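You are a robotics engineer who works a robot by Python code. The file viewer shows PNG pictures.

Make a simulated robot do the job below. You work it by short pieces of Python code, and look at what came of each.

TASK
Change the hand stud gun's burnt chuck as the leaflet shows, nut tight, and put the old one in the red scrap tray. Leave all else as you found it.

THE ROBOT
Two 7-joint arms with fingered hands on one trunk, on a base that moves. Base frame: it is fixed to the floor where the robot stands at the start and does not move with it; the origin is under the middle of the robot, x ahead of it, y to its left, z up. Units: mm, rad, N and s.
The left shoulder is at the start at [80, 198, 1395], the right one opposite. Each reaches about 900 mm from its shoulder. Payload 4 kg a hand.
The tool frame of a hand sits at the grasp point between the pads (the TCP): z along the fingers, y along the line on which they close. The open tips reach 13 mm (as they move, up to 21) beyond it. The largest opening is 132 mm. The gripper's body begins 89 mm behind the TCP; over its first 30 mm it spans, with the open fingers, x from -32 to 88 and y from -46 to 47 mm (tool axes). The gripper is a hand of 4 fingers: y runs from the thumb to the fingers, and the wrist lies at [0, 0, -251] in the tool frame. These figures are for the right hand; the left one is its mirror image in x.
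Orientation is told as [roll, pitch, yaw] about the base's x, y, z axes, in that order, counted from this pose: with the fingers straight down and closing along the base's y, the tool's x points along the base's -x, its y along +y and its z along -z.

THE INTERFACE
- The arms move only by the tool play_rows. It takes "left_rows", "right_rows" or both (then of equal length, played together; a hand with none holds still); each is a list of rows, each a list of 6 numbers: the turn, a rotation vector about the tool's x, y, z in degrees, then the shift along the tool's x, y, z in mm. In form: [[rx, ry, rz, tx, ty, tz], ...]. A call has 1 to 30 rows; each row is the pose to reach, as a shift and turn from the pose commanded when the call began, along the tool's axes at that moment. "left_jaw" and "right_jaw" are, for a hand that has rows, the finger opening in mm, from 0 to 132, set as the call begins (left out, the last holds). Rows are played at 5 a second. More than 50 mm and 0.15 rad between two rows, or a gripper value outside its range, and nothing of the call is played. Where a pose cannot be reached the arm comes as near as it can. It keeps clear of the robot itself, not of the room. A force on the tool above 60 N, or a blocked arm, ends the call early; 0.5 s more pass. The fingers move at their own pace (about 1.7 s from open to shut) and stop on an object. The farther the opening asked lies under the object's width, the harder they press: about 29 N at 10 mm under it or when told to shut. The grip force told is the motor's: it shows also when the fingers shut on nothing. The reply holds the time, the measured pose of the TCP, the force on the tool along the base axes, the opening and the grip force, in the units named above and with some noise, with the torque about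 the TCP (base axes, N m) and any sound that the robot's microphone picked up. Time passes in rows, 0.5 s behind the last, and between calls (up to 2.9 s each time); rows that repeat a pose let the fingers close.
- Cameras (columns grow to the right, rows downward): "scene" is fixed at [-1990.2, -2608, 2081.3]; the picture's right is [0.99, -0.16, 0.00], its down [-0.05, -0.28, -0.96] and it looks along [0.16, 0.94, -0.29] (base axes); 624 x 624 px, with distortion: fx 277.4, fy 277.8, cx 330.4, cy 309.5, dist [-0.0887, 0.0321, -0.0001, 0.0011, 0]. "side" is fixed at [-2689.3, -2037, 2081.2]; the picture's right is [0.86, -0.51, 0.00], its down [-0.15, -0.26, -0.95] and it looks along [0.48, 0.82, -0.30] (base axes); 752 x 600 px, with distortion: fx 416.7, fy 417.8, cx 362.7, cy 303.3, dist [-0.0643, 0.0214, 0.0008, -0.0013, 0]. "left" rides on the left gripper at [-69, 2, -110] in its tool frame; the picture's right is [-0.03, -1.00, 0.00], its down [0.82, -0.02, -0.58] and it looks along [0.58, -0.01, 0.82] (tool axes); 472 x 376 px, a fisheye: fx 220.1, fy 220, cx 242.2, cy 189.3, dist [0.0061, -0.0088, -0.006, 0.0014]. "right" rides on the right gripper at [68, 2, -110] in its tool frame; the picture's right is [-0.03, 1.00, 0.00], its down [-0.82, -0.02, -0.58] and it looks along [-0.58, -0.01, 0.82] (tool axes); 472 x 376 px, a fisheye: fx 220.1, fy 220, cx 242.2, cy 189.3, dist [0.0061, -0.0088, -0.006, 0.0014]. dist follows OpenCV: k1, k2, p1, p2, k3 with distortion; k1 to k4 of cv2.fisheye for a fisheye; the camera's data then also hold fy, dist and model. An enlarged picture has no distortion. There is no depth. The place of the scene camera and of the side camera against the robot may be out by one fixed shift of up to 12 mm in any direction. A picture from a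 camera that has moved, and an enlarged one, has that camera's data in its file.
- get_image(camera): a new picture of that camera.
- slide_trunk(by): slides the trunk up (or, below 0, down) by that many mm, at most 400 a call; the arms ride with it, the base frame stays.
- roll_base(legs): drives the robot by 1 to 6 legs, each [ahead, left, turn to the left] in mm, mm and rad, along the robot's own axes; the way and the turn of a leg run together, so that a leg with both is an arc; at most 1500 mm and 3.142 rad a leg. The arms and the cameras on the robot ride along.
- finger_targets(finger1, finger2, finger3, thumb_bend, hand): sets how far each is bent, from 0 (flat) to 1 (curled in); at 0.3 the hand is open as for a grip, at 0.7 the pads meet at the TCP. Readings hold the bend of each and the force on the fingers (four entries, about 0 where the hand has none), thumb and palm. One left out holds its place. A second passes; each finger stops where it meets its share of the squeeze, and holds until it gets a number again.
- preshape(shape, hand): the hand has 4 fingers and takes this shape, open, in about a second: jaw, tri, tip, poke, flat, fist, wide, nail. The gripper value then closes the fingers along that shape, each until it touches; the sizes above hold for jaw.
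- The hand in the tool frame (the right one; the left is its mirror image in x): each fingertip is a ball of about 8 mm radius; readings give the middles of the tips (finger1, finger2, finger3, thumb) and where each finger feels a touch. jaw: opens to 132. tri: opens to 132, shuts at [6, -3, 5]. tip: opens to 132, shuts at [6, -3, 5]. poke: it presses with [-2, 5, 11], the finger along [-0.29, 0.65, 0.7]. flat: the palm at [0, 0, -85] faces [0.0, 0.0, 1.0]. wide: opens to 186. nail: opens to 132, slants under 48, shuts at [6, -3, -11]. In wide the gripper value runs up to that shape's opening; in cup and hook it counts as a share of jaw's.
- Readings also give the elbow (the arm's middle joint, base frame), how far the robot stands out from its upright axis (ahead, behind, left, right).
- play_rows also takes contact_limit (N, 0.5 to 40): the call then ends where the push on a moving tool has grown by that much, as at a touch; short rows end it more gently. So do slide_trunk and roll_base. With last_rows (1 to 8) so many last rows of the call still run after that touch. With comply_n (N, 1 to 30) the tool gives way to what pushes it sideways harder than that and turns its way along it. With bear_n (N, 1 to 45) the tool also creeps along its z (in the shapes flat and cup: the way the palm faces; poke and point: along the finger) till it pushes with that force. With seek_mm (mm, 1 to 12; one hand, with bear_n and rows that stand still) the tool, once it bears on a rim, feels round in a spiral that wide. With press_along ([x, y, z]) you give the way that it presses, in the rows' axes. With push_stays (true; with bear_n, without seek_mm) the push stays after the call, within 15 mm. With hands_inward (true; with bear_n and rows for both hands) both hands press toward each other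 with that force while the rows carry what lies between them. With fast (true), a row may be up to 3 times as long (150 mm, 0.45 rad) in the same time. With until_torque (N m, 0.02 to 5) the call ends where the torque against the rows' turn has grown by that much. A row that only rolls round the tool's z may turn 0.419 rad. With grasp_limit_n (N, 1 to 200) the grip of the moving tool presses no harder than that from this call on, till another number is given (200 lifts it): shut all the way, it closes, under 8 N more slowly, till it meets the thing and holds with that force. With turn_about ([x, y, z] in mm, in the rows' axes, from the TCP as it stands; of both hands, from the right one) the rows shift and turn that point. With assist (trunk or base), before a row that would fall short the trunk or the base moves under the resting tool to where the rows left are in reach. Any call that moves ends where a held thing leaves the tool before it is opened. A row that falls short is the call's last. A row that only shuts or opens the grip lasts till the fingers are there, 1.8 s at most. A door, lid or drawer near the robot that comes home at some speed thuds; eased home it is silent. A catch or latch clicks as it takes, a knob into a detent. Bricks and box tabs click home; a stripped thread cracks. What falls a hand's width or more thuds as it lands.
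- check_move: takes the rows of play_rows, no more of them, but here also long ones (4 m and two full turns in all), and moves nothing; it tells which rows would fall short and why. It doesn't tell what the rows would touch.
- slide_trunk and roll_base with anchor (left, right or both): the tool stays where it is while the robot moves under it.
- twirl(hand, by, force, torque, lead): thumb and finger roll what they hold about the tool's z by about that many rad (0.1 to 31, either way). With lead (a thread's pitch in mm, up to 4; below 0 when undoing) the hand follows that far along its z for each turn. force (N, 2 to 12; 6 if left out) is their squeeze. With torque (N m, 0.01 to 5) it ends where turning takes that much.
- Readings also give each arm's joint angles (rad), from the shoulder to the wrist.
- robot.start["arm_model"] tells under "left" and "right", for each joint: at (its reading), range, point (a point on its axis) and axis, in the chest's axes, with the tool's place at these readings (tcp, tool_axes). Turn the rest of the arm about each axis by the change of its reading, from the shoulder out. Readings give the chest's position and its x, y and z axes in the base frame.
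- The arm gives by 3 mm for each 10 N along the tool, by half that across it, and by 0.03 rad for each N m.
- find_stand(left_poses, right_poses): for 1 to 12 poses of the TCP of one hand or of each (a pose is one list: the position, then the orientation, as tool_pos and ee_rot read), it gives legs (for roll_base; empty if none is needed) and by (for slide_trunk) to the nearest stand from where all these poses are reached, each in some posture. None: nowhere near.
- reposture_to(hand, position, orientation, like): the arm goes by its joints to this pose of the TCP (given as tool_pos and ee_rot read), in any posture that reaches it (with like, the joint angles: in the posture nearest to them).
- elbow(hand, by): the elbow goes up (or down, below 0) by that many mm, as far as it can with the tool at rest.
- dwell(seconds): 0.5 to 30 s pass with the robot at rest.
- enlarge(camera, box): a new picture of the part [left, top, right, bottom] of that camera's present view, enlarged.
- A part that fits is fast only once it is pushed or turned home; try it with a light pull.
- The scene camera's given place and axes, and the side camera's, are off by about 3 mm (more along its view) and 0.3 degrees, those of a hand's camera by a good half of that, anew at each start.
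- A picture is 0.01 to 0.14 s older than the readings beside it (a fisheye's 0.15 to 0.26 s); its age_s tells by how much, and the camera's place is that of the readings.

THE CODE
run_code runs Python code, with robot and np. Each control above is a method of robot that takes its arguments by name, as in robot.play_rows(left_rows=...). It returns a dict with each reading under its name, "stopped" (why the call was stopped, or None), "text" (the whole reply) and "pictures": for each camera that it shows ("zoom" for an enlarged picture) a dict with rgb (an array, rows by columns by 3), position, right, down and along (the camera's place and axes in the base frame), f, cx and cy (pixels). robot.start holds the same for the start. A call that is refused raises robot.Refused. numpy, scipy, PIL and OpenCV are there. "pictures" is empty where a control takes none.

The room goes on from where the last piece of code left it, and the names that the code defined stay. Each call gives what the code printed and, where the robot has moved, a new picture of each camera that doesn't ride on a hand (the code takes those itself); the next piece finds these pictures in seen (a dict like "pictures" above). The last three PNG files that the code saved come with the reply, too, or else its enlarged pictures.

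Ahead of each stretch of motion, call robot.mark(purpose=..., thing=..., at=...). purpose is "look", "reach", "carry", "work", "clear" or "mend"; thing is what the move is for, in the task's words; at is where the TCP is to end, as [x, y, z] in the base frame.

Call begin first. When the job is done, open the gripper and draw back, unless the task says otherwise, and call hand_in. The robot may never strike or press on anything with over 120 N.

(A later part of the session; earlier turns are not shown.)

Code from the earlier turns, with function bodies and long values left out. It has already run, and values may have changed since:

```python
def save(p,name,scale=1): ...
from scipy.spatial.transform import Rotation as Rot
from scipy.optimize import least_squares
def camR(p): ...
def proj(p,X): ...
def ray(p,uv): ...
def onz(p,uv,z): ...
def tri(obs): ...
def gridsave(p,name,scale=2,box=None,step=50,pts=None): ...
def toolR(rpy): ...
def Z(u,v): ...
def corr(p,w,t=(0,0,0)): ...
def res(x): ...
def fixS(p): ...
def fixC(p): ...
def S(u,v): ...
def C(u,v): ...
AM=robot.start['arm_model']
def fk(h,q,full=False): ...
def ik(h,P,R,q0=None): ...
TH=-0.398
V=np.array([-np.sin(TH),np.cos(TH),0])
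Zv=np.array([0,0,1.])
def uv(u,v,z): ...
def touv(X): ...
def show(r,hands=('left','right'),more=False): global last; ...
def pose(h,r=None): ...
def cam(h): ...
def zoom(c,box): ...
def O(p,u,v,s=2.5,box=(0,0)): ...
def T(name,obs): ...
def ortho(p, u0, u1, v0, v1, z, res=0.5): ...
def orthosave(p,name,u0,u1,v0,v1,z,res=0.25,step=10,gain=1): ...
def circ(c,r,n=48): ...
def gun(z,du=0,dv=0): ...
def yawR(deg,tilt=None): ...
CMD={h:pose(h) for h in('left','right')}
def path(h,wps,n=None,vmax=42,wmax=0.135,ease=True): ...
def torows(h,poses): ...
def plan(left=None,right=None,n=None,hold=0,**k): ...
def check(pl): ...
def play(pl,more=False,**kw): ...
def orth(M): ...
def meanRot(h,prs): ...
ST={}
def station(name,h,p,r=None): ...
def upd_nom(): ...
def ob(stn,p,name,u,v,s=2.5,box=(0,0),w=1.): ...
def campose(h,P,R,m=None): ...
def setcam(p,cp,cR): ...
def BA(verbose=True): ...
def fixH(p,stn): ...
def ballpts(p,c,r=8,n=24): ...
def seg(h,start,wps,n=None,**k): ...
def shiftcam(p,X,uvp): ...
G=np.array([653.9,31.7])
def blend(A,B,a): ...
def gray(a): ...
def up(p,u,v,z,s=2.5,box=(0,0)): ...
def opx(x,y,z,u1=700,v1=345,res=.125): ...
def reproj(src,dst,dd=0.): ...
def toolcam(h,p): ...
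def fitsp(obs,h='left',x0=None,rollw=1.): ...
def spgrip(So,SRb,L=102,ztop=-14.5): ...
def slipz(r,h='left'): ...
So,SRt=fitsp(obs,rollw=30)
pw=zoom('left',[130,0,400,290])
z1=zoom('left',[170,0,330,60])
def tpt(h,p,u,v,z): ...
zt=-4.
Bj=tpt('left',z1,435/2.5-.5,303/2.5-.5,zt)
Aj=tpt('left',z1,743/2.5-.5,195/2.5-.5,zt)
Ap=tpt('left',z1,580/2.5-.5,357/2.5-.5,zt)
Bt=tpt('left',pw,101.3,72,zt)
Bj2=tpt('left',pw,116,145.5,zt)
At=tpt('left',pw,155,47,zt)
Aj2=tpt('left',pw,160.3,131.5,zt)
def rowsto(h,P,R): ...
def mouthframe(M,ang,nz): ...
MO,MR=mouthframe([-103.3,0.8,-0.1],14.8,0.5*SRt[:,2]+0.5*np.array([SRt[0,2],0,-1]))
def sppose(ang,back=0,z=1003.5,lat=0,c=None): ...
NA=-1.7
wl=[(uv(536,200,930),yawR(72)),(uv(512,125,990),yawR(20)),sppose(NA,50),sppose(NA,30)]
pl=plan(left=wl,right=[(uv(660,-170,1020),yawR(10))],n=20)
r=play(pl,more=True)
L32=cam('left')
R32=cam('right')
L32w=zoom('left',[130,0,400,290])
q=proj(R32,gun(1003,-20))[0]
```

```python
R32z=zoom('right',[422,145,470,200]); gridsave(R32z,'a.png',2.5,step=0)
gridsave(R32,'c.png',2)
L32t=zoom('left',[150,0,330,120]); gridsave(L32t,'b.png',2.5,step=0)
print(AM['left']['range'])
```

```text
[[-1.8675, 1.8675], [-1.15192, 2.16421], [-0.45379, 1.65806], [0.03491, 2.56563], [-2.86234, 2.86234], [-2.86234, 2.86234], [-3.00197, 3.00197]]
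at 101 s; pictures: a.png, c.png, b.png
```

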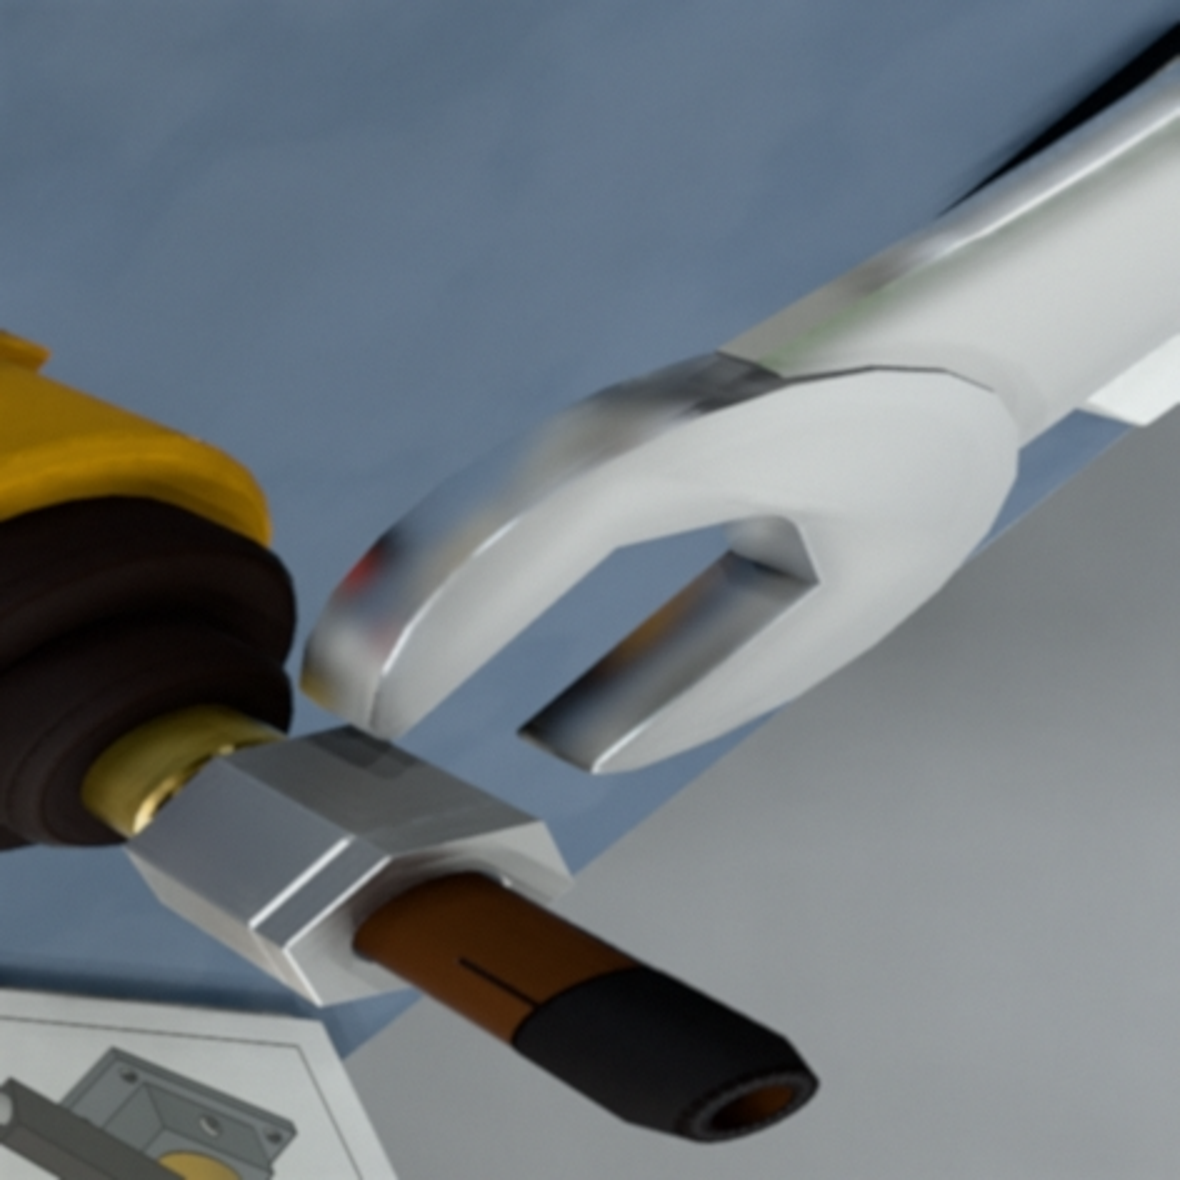

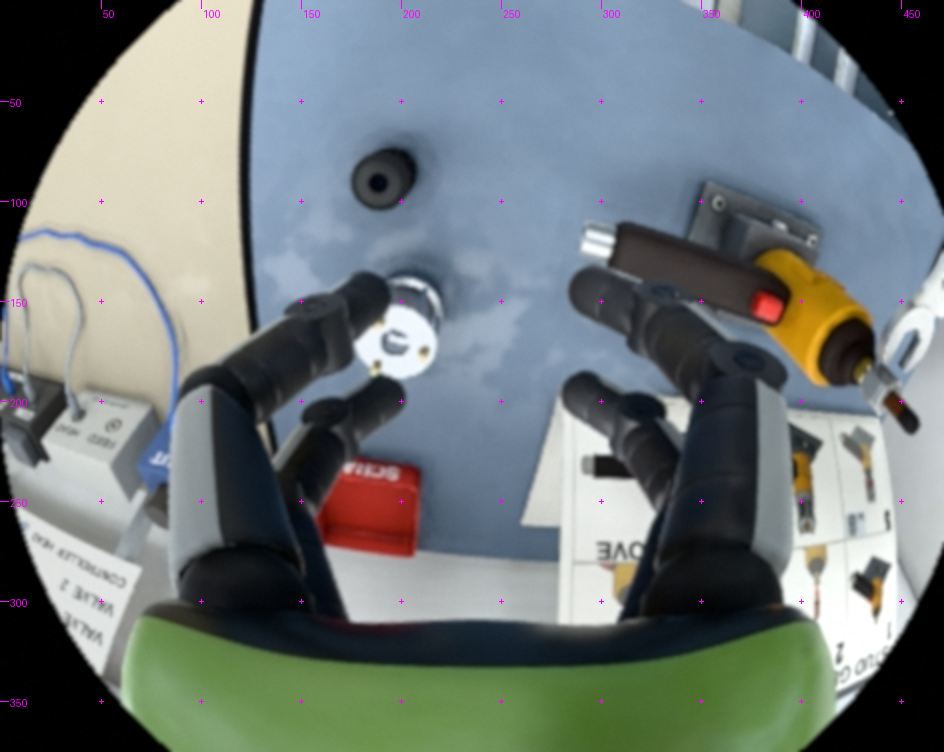

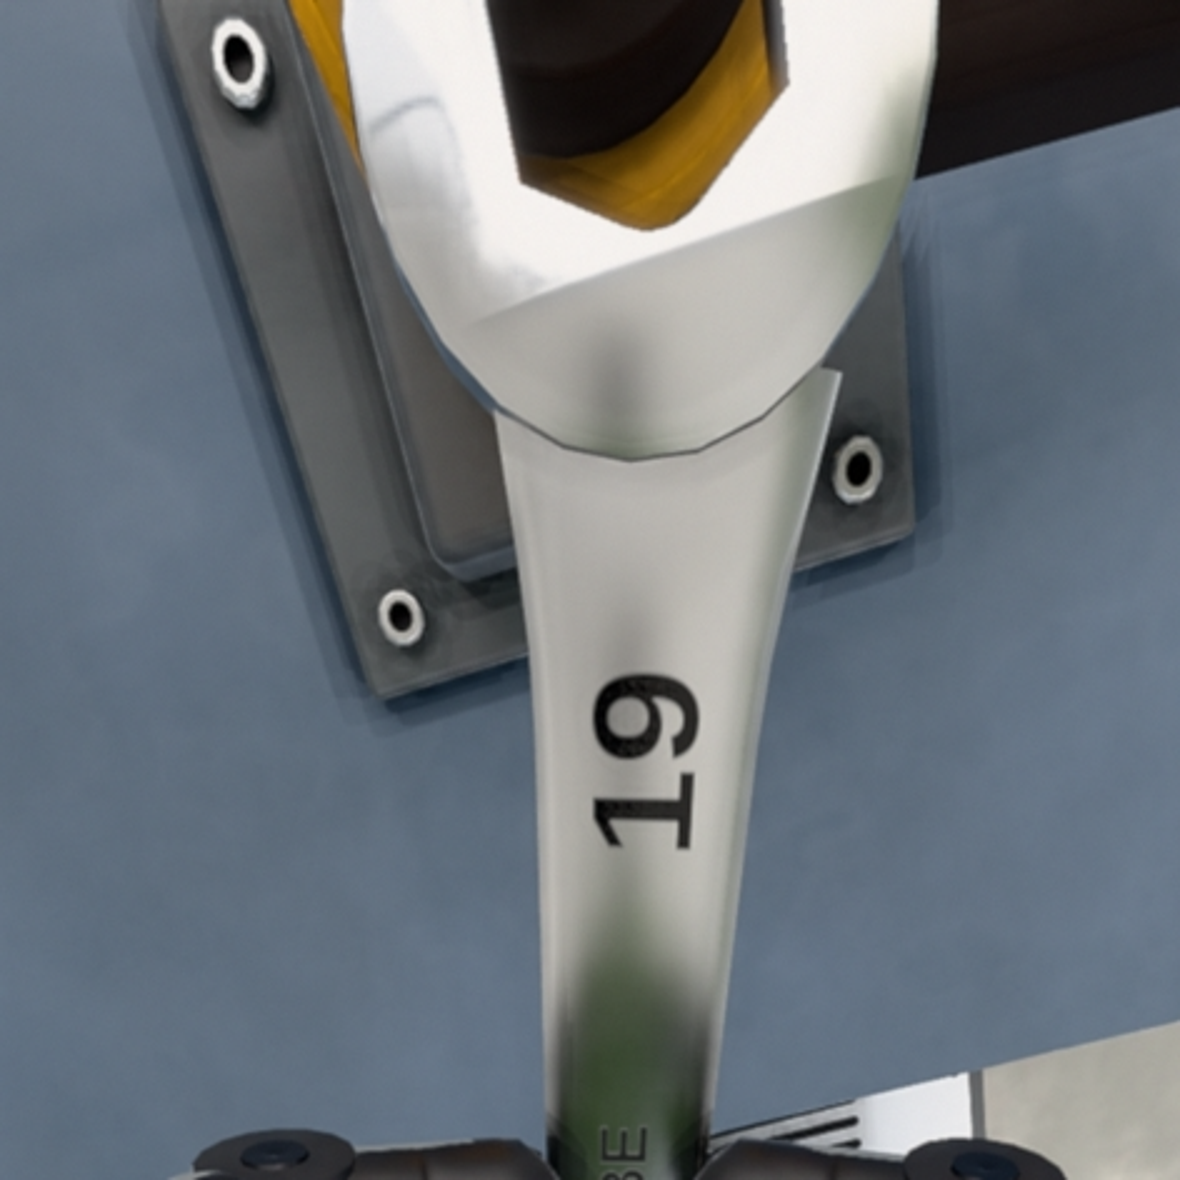

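```python
def stereo(obs,poses,nut0,wr=0.003,wt=1.0,verbose=True):
    # obs: (hand,pic,name,u,v) ; names 'T180','B240' nut corners, others free
    free=sorted(set(o[2] for o in obs if o[2][0] not in 'TB' or not o[2][1:].isdigit()))
    def cams(x):
        out={}
        for i,h in enumerate(('left','right')):
            d=x[6*i:6*i+6]; P,R=poses[h]; out[h]=(P+d[:3],Rot.from_rotvec(d[3:]).as_matrix()@R)
        return out
    def pt(x,n):
        if n in free: k=18+3*free.index(n); return x[k:k+3]
        a=np.radians(int(n[1:])+x[16]); return uv(x[12]+x[17]*np.cos(a),x[13]+x[17]*np.sin(a),x[14] if n[0]=='T' else x[15])
    def f(x):
        c=cams(x); r=[]
        for h,p,n,u,v in obs: r+=list(proj(setcam(p,*campose(h,*c[h])),pt(x,n))[0]-np.array([u/2.5-.5,v/2.5-.5]))
        return np.r_[r,x[0:3]/wt,x[3:6]/wr,x[6:9]/wt,x[9:12]/wr,(x[12:14]-np.array(G))/0.5,(x[14]-nut0[0])/0.7,(x[17]-10.97)/0.2]
    x0=np.r_[np.zeros(12),G[0],G[1],nut0[0],nut0[0]-15,nut0[1],10.97,np.tile(gun(1005,-20),len(free))]
    s=least_squares(f,x0); x=s.x
    if verbose:
        print('res',s.fun[:2*len(obs)]); print('dL',touv(x[:3]),np.degrees(x[3:6]),'dR',touv(x[6:9]),np.degrees(x[9:12])); print('nut',x[12:18])
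        P,R=cams(x)['left']
        for n in free: print(n,touv(pt(x,n)),'tool',R.T@(pt(x,n)-P))
    return x,{n:pt(x,n) for n in free},cams(x)
o=[('right',R32z,n,u,v) for n,u,v in [('jawB',818,581),('tipB',595,772),('jawA',615,548),('tipA',385,738),('T180',543,822),('T240',388,858),('T300',286,950),('T0',320,1005),('T120',575,885),('B180',352,725),('B240',218,757),('B300',127,845)]]
o+=[('left',L32w,n,u,v) for n,u,v in [('T180',308,64),('B180',309,170),('B120',242,137),('tipA',384,114),('tipB',249,173)]]
o+=[('left',L32t,n,u,v) for n,u,v in [('jawB',521,183),('jawA',789,84)]]
x,pts,cs=stereo(o,{'left':pose('left'),'right':pose('right')},(1011,-1.7))
d=touv(pts['jawB'])-touv(pts['jawA']); print('gap',np.linalg.norm(d),'ang',np.degrees(np.arctan2(d[1],d[0]))-90)
for a,b in(('jawA','tipA'),('jawB','tipB')):
    d=touv(pts[b])-touv(pts[a]); print(np.degrees(np.arctan2(d[1],d[0])),np.degrees(np.arctan2(d[2],np.hypot(*d[:2]))))
```

```text
res [-0.08  0.67 -0.04  0.41  0.1  -0.8  -0.02  0.17 -0.52 -0.03  1.25 -0.36 -0.77 -0.16  0.4   0.02 -0.45 -0.42  0.64 -0.46 -0.09  0.24 -0.61  0.68 -0.4  -0.67
  0.34  0.3   0.26  0.23  0.08  0.13  0.18  0.32  0.17  0.36 -0.2  -0.43]
dL [-0.21 -0.72  0.02] [-0.01  0.03 -0.  ] dR [ 0.17 -0.65 -0.92] [-0.1   0.03 -0.07]
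nut [ 653.91   32.04 1011.44  995.61   -0.46   10.88]
jawA [ 620.75   22.87 1005.09] tool [-101.02   -9.28   -2.6 ]
jawB [ 621.02   42.24 1005.39] tool [-95.76   9.36  -3.21]
tipA [ 640.26   21.71 1004.75] tool [-120.03   -4.8    -1.74]
tipB [ 640.23   41.95 1005.74] tool [-114.25   14.57   -3.06]
gap 19.37293995571507 ang -0.8184479741137665
-3.392195332561748 -0.9773073914891346
-0.8630726051052864 1.0448673154792938
at 101 s; pictures: none, as the robot has not moved
```

```python
MO,MR=mouthframe([-103.7,1.4,1.1],15.2,MR[:,2])
P0,R0=CMD['left']; d=Rot.from_euler('z',TH+np.radians(-0.8)).as_matrix()[:,0]
ps=[(P0+d*s+Zv*min(1,s/8.),R0) for s in(3,7,11,14,17,20,23,25.5,27.5,29,30)]
robot.mark(purpose='work',thing='spanner onto the chuck nut',at=[float(x) for x in ps[-1][0]])
r=play({'left':ps},more=True,contact_limit=4)
L33w=zoom('left',[130,0,400,290]); gridsave(L33w,'a.png',2.5,step=0)
R33z=zoom('right',[422,150,470,205]); gridsave(R33z,'b.png',2.5,step=0)
```

```text
t 102.3 stopped: stopped in row 4 (left hand): the force on the tool changed by as much as was asked; the commanded pose now lies on the row's line, as far along as the tool got
left pos [516.5, -150.6, 1001.4] uv [ 534.5    61.35 1001.4 ] rot [-0.008, -0.03, -0.688] F [0.9, -0.2, -1.7] M [0.01, 0.06, 0.0] open 12.7 grip 14.1
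   q [-0.447, -0.553, 1.187, 1.4, 2.025, 2.665, -2.538] tips [[-18.1, 14.4, -10.7], [17.9, 14.2, -10.7], [17.4, -13.8, -11.4], [-19.4, -15.6, -11.3]] ff [11.1, 9.8, 10.1, 0.0, 11.0, 0.0] bend [0.72, 0.72, 0.72, 0.55]
  | left_touch: [[-20.4, 9.3, -4.1], [16.9, 8.6, -3.6], [18.0, -9.5, -3.4], [-20.5, -10.1, -4.8]]
at 102 s; pictures: scene, side, a.png, b.png
```

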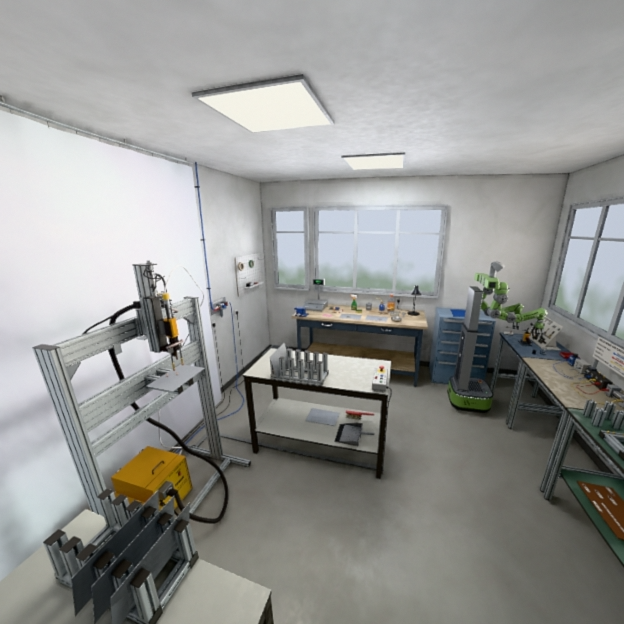

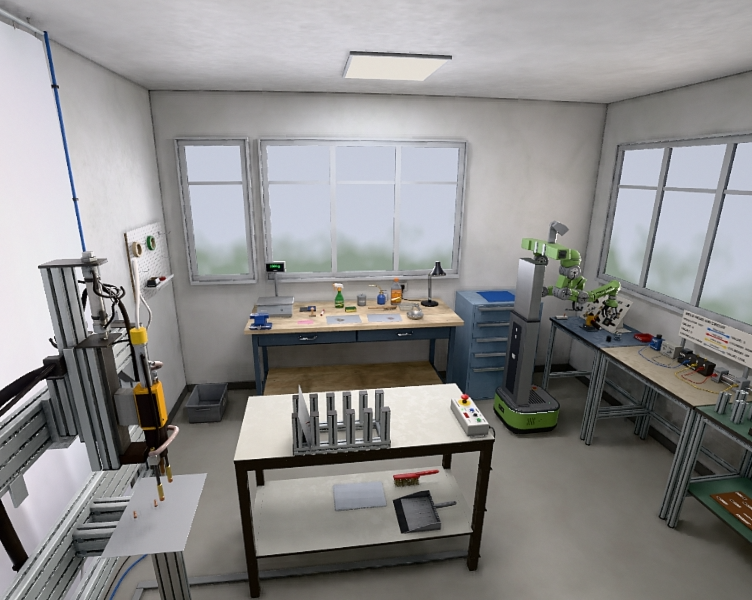

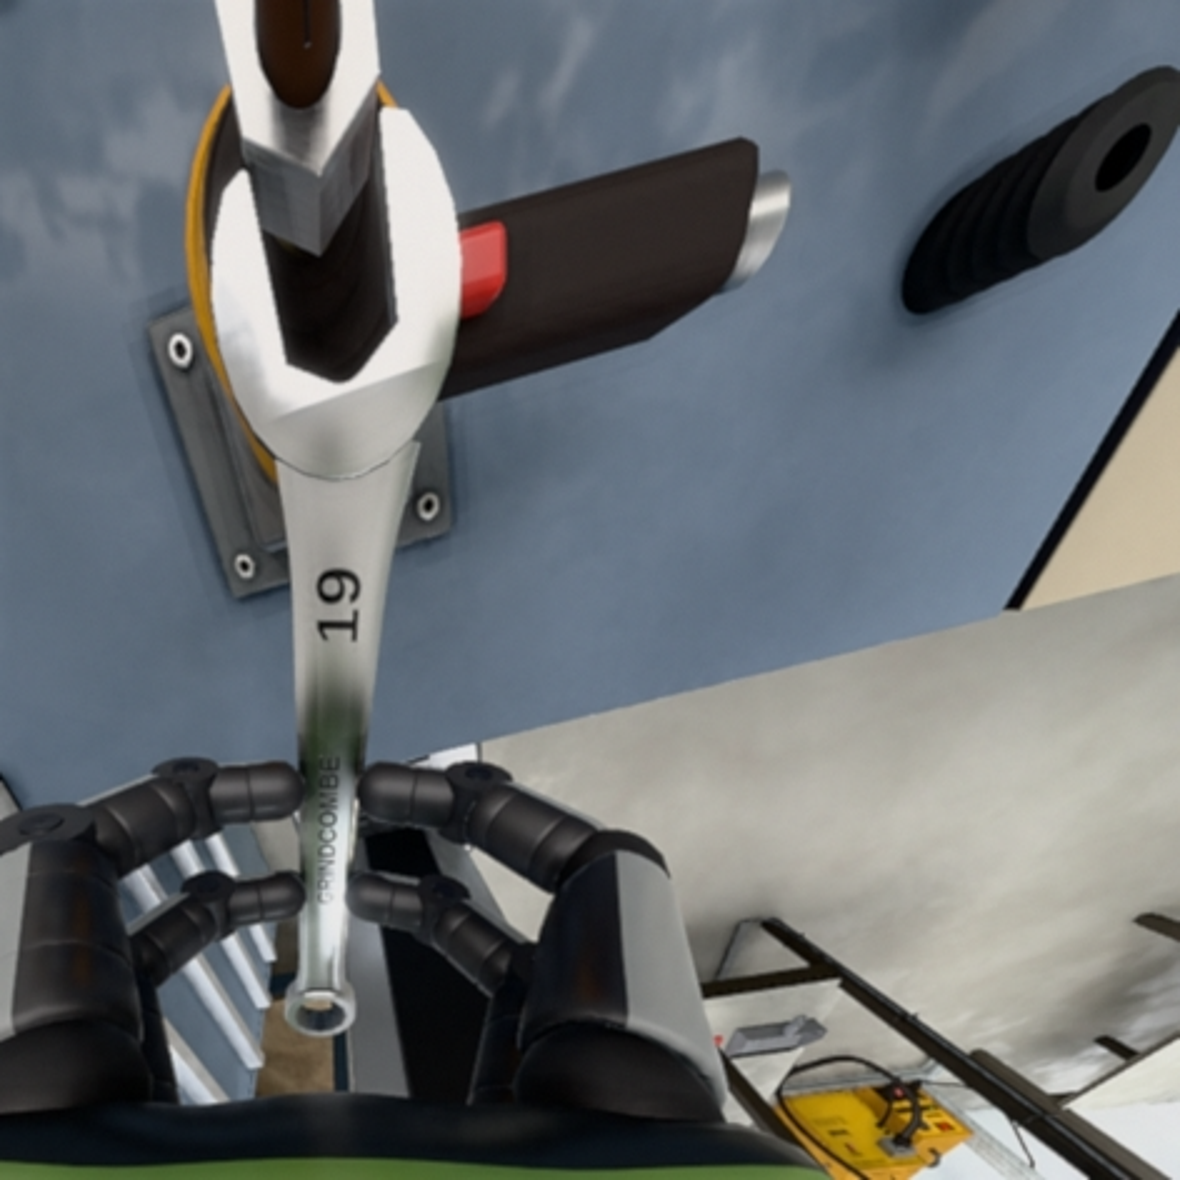

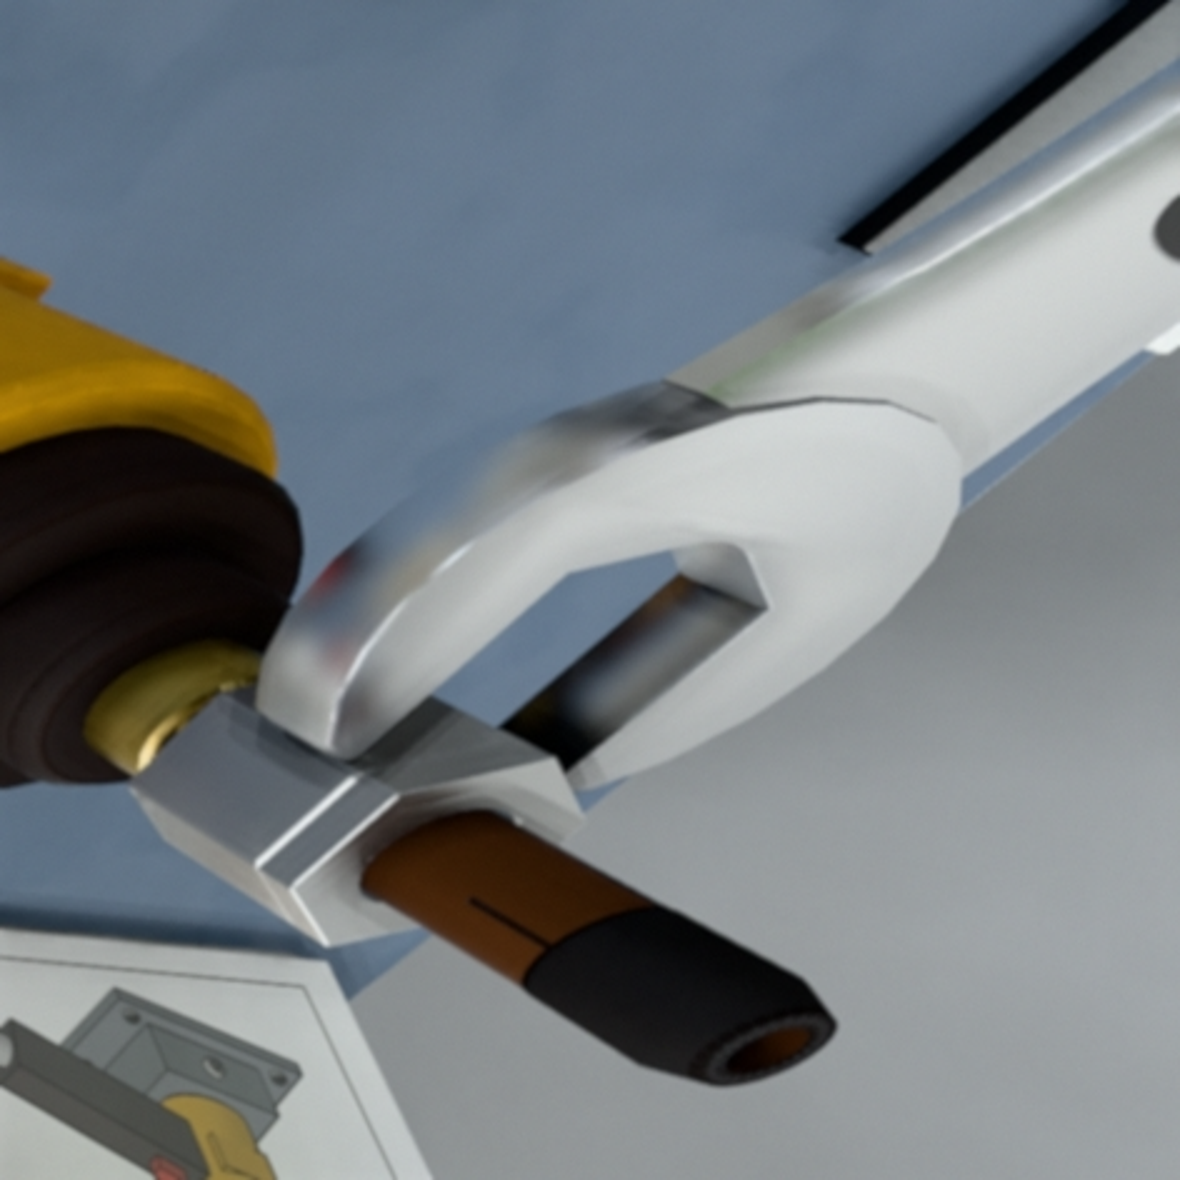

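```python
gridsave(L33w,'a.png',8,box=[70,10,200,160],step=10)
o=[('right',R33z,n,u,v) for n,u,v in [('jawB',768,607),('jawA',568,573),('tipA',345,760),('T180',555,755),('T240',400,797),('T300',295,890),('T0',328,945),('T120',585,822),('B240',222,693),('B300',131,783)]]
o+=[('left',L33w,n,u,v) for n,u,v in [('T180',320,175),('B180',320,255),('T120',243,140),('T240',381,72),('B120',262,232),('tipA',383,108),('jawA',398,320),('jawB',288,362)]]
RP32=(np.array(ST['R32']['read'][0]),ST['R32']['read'][1])
x,pts,cs=stereo(o,{'left':pose('left'),'right':RP32},(1011.4,-0.5))
d=touv(pts['jawB'])-touv(pts['jawA']); print('gap',np.linalg.norm(d),'ang',np.degrees(np.arctan2(d[1],d[0]))-90)
print(r['text'])
```

```text
res [-0.07  0.44 -0.05  0.3  -0.    0.01 -0.45  1.26  0.22 -0.95 -1.1  -0.47  1.02 -0.12  0.98 -0.52  0.06 -0.19 -0.82  0.09  0.41  0.43  0.44  0.08  0.75 -0.07
 -0.76  0.13 -0.9  -1.66  0.    0.01  0.16  0.38  0.24  0.59]
dL [-0.24 -0.84  0.01] [-0.01 -0.06 -0.08] dR [ 0.45 -0.72 -0.85] [-0.04  0.02 -0.02]
nut [ 653.85   32.09 1011.81  995.85   -0.03   10.86]
jawA [ 628.46   22.72 1007.74] tool [-101.24   -9.16   -3.13]
jawB [ 628.69   41.83 1007.99] tool [-95.98   9.2   -3.68]
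tipA [ 647.93   21.7  1007.55] tool [-120.17   -4.54   -2.39]
gap 19.110634686422753 ang -0.6702990071996879
clock: 102.3
left_tool_pos: [516.5, -150.6, 1001.4]
left_ee_rot: [-0.008, -0.03, -0.688]
left_ft_force: [0.9, -0.2, -1.7]
left_moment: [0.01, 0.06, 0.0]
left_opening: 12.7
left_grip_force: 14.1
left_shape: nail
left_bend: [0.72, 0.72, 0.72, 0.55]
left_finger forces: [11.1, 9.8, 10.1, 0.0, 11.0, 0.0]
left_fingertips: [[-18.1, 14.4, -10.7], [17.9, 14.2, -10.7], [17.4, -13.8, -11.4], [-19.4, -15.6, -11.3]]
left_touch: [[-20.4, 9.3, -4.1], [16.9, 8.6, -3.6], [18.0, -9.5, -3.4], [-20.5, -10.1, -4.8]]
left_joint angles: [-0.447, -0.553, 1.187, 1.4, 2.025, 2.665, -2.538]
left_elbow: [317.4, 70.2, 1153.6]
right_tool_pos: [540.4, -411.9, 1020.3]
right_ee_rot: [-0.002, -0.006, -0.224]
right_ft_force: [0.7, 0.1, 0.4]
right_moment: [-0.02, -0.02, 0.04]
right_opening: 51.4
right_grip_force: 0.1
right_shape: tri
right_bend: [0.55, 0.55, 0.55, 0.54]
right_finger forces: [0.0, 0.1, 0.0, 0.1, 0.0, 0.1]
right_fingertips: [[18.0, 32.3, 5.2], [-18.2, 33.3, 5.1], [-18.0, -32.5, 5.0], [17.0, -33.0, 4.7]]
right_joint angles: [-0.042, -0.243, 1.36, 0.801, 2.183, 2.464, 0.487]
right_elbow: [257.1, -305.7, 1202.3]
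left joints allow a turn about the tool's z of: [0.698, -5.585]
trunk travel left (down, up): [-816.0, 24.0]
robot x, y, heading: [138.6, -52.7, -0.394]
stands out: [568.0, 275.0, 311.0, 275.0]
chest position: [141.7, -51.3, 1406.3]
chest axes: [[0.9232, -0.3843, -0.0018], [0.3843, 0.9232, 0.0002], [0.0016, -0.0008, 1.0]]
stopped in row 4 (left hand): the force on the tool changed by as much as was asked; the commanded pose now lies on the row's line, as far along as the tool got
at 102 s; pictures: a.png
```

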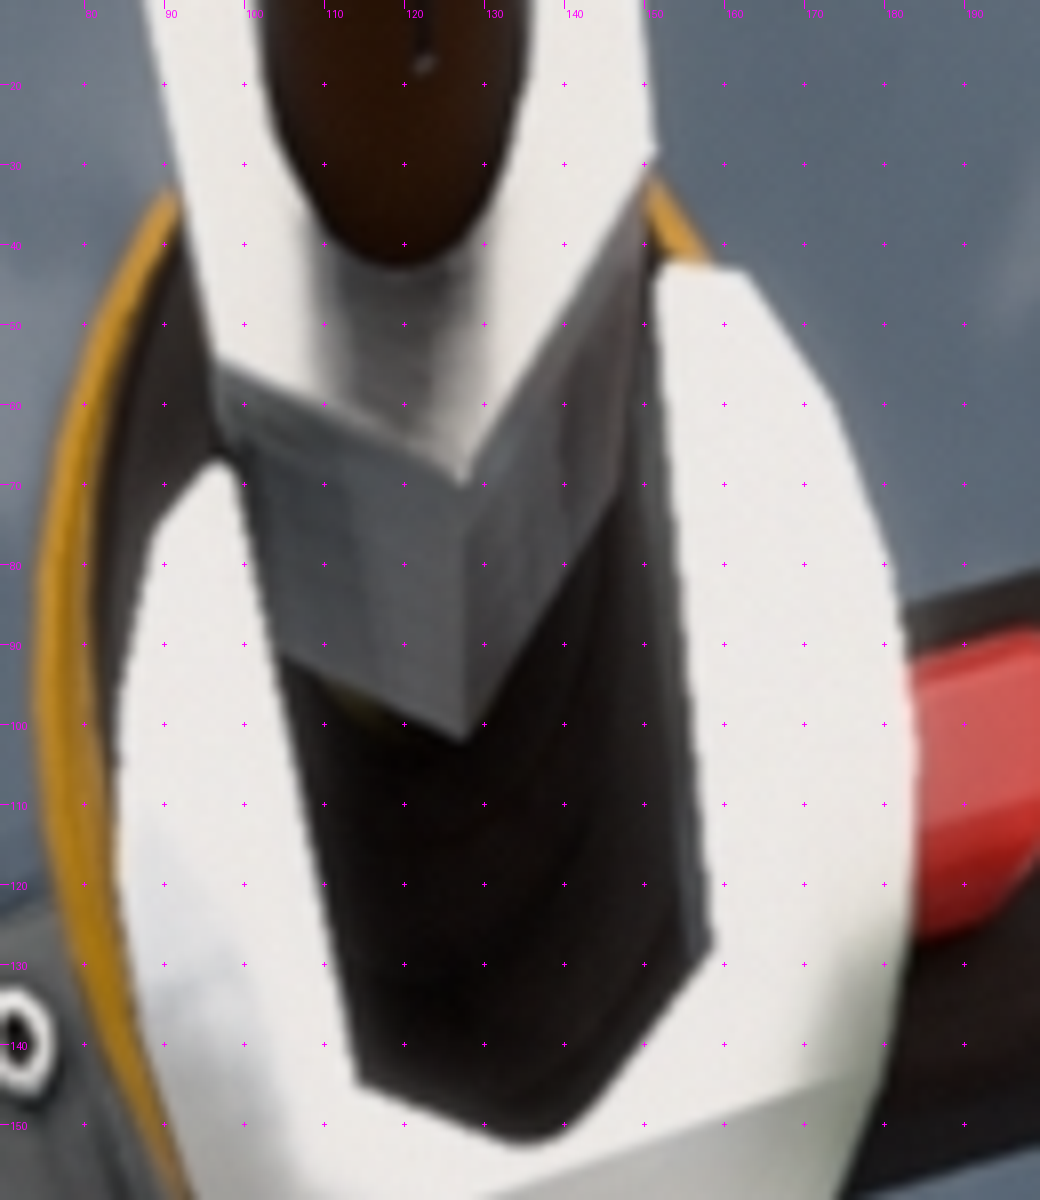

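```python
def rotabout(pose_,c,deg):
    Rz=Rot.from_euler('z',np.radians(deg)).as_matrix(); return c+Rz@(pose_[0]-c),Rz@pose_[1]
P0,R0=rotabout(CMD['left'],gun(1003,-6),0.4); d=Rot.from_euler('z',TH+np.radians(-0.2)).as_matrix()[:,0]
ps=[(P0+d*s+V*0.45-Zv*min(0.8,s/10.),R0) for s in(0,2,5,8,11,14,16.5,18.5,20,21)]
r=play({'left':ps},more=True,contact_limit=5)
L34w=zoom('left',[130,0,400,290]); gridsave(L34w,'a.png',2.5,step=0)
R34z=zoom('right',[422,150,470,205]); gridsave(R34z,'b.png',2.5,step=0)
```

```text
t 103.9 stopped: stopped in row 6 (left hand): the held thing left the tool; the commanded pose is now the measured one
left pos [521.9, -152.4, 999.1] uv [540.17  61.79 999.1 ] rot [-0.007, -0.023, -0.675] F [-0.7, -0.8, -2.1] M [-0.03, 0.0, 0.0] open 8.6 grip 13.9
   q [-0.433, -0.532, 1.182, 1.367, 2.053, 2.637, -2.512] tips [[-18.4, 3.9, -14.4], [17.7, 12.8, -11.3], [18.6, -15.3, -10.1], [-17.8, -7.4, -14.8]] ff [0.0, 10.6, 11.0, 0.0, 0.0, 0.0] bend [0.77, 0.73, 0.71, 0.91]
  | left_touch: [-, [18.2, 8.2, -4.3], [16.1, -10.2, -3.2], -]
at 105 s; pictures: scene, side, a.png, b.png
```

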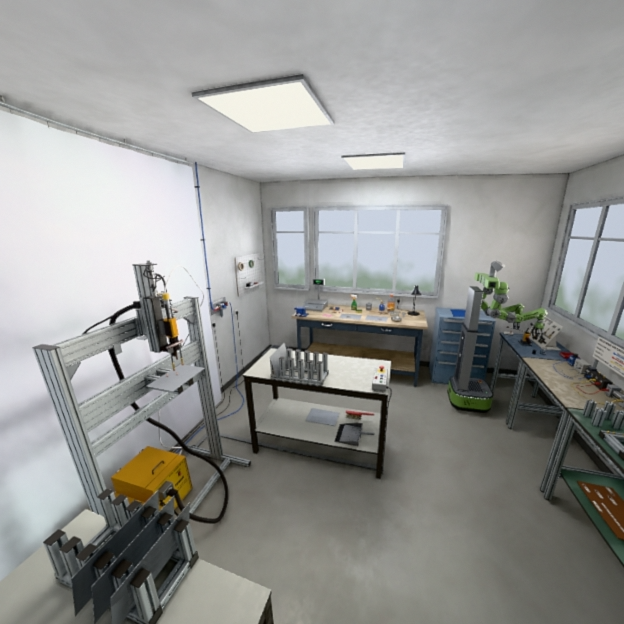

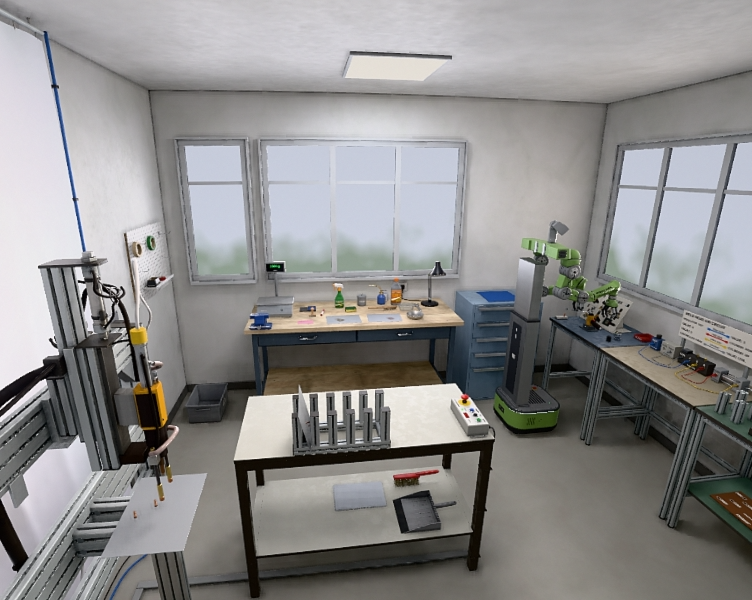

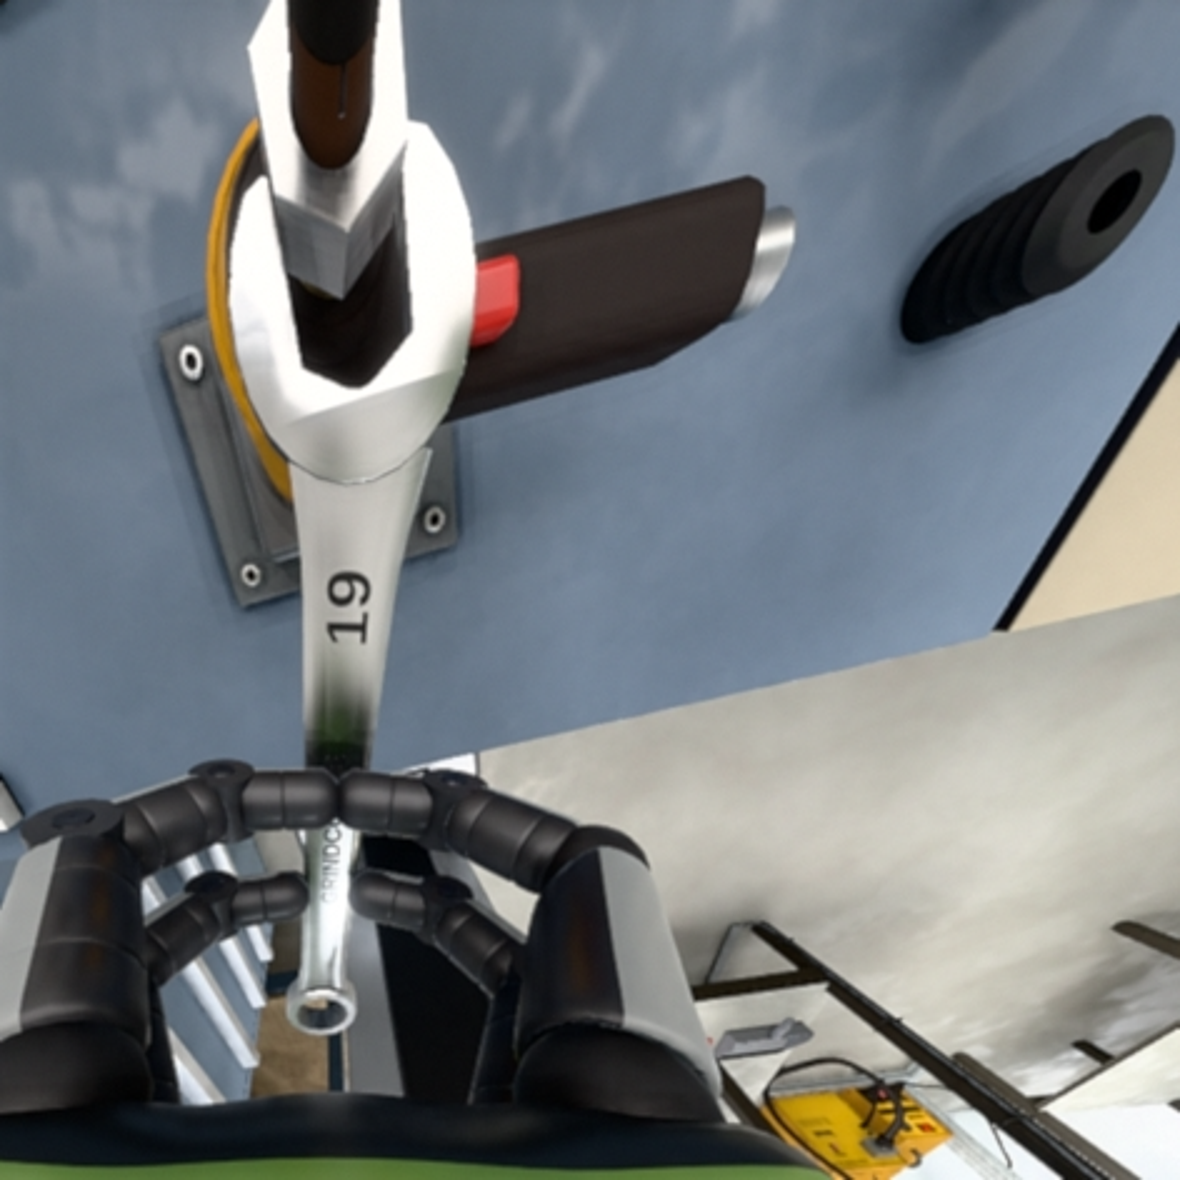

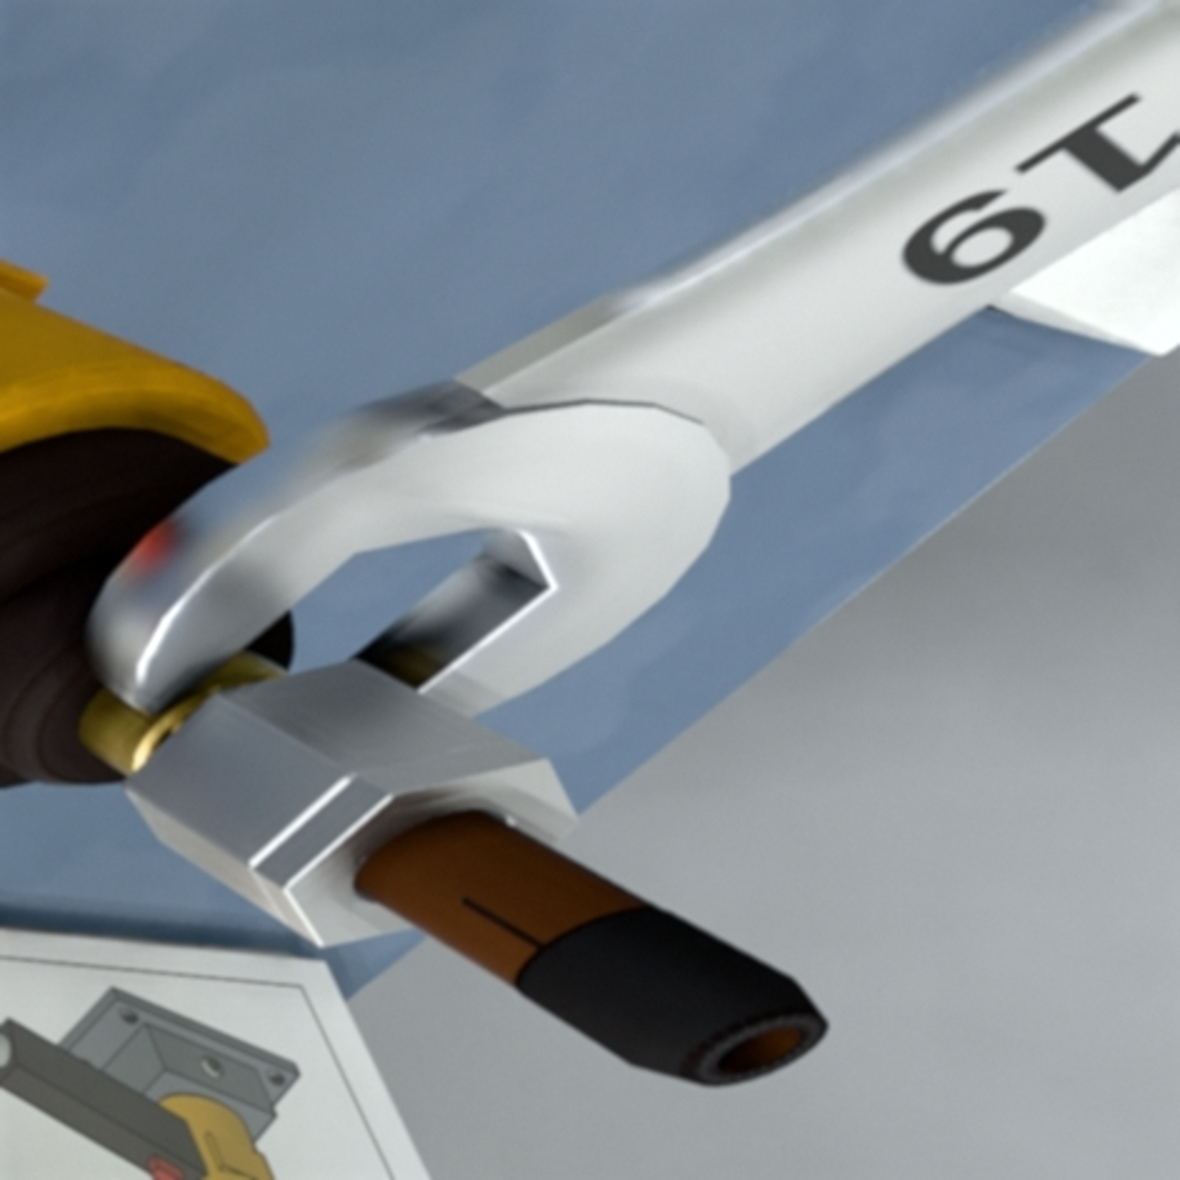

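```python
L34=cam('left'); station('L34','left',L34)
L34z=zoom('left',[150,100,335,290]); gridsave(L34z,'a.png',2.5,step=0)
L34r=zoom('left',[215,240,270,295]); gridsave(L34r,'b.png',2,step=0)
S34=zoom('side',[545,275,610,335]); gridsave(S34,'c.png',1.5,step=0)
R34=cam('right')
```

```text
at 109 s; pictures: a.png, b.png, c.png
```

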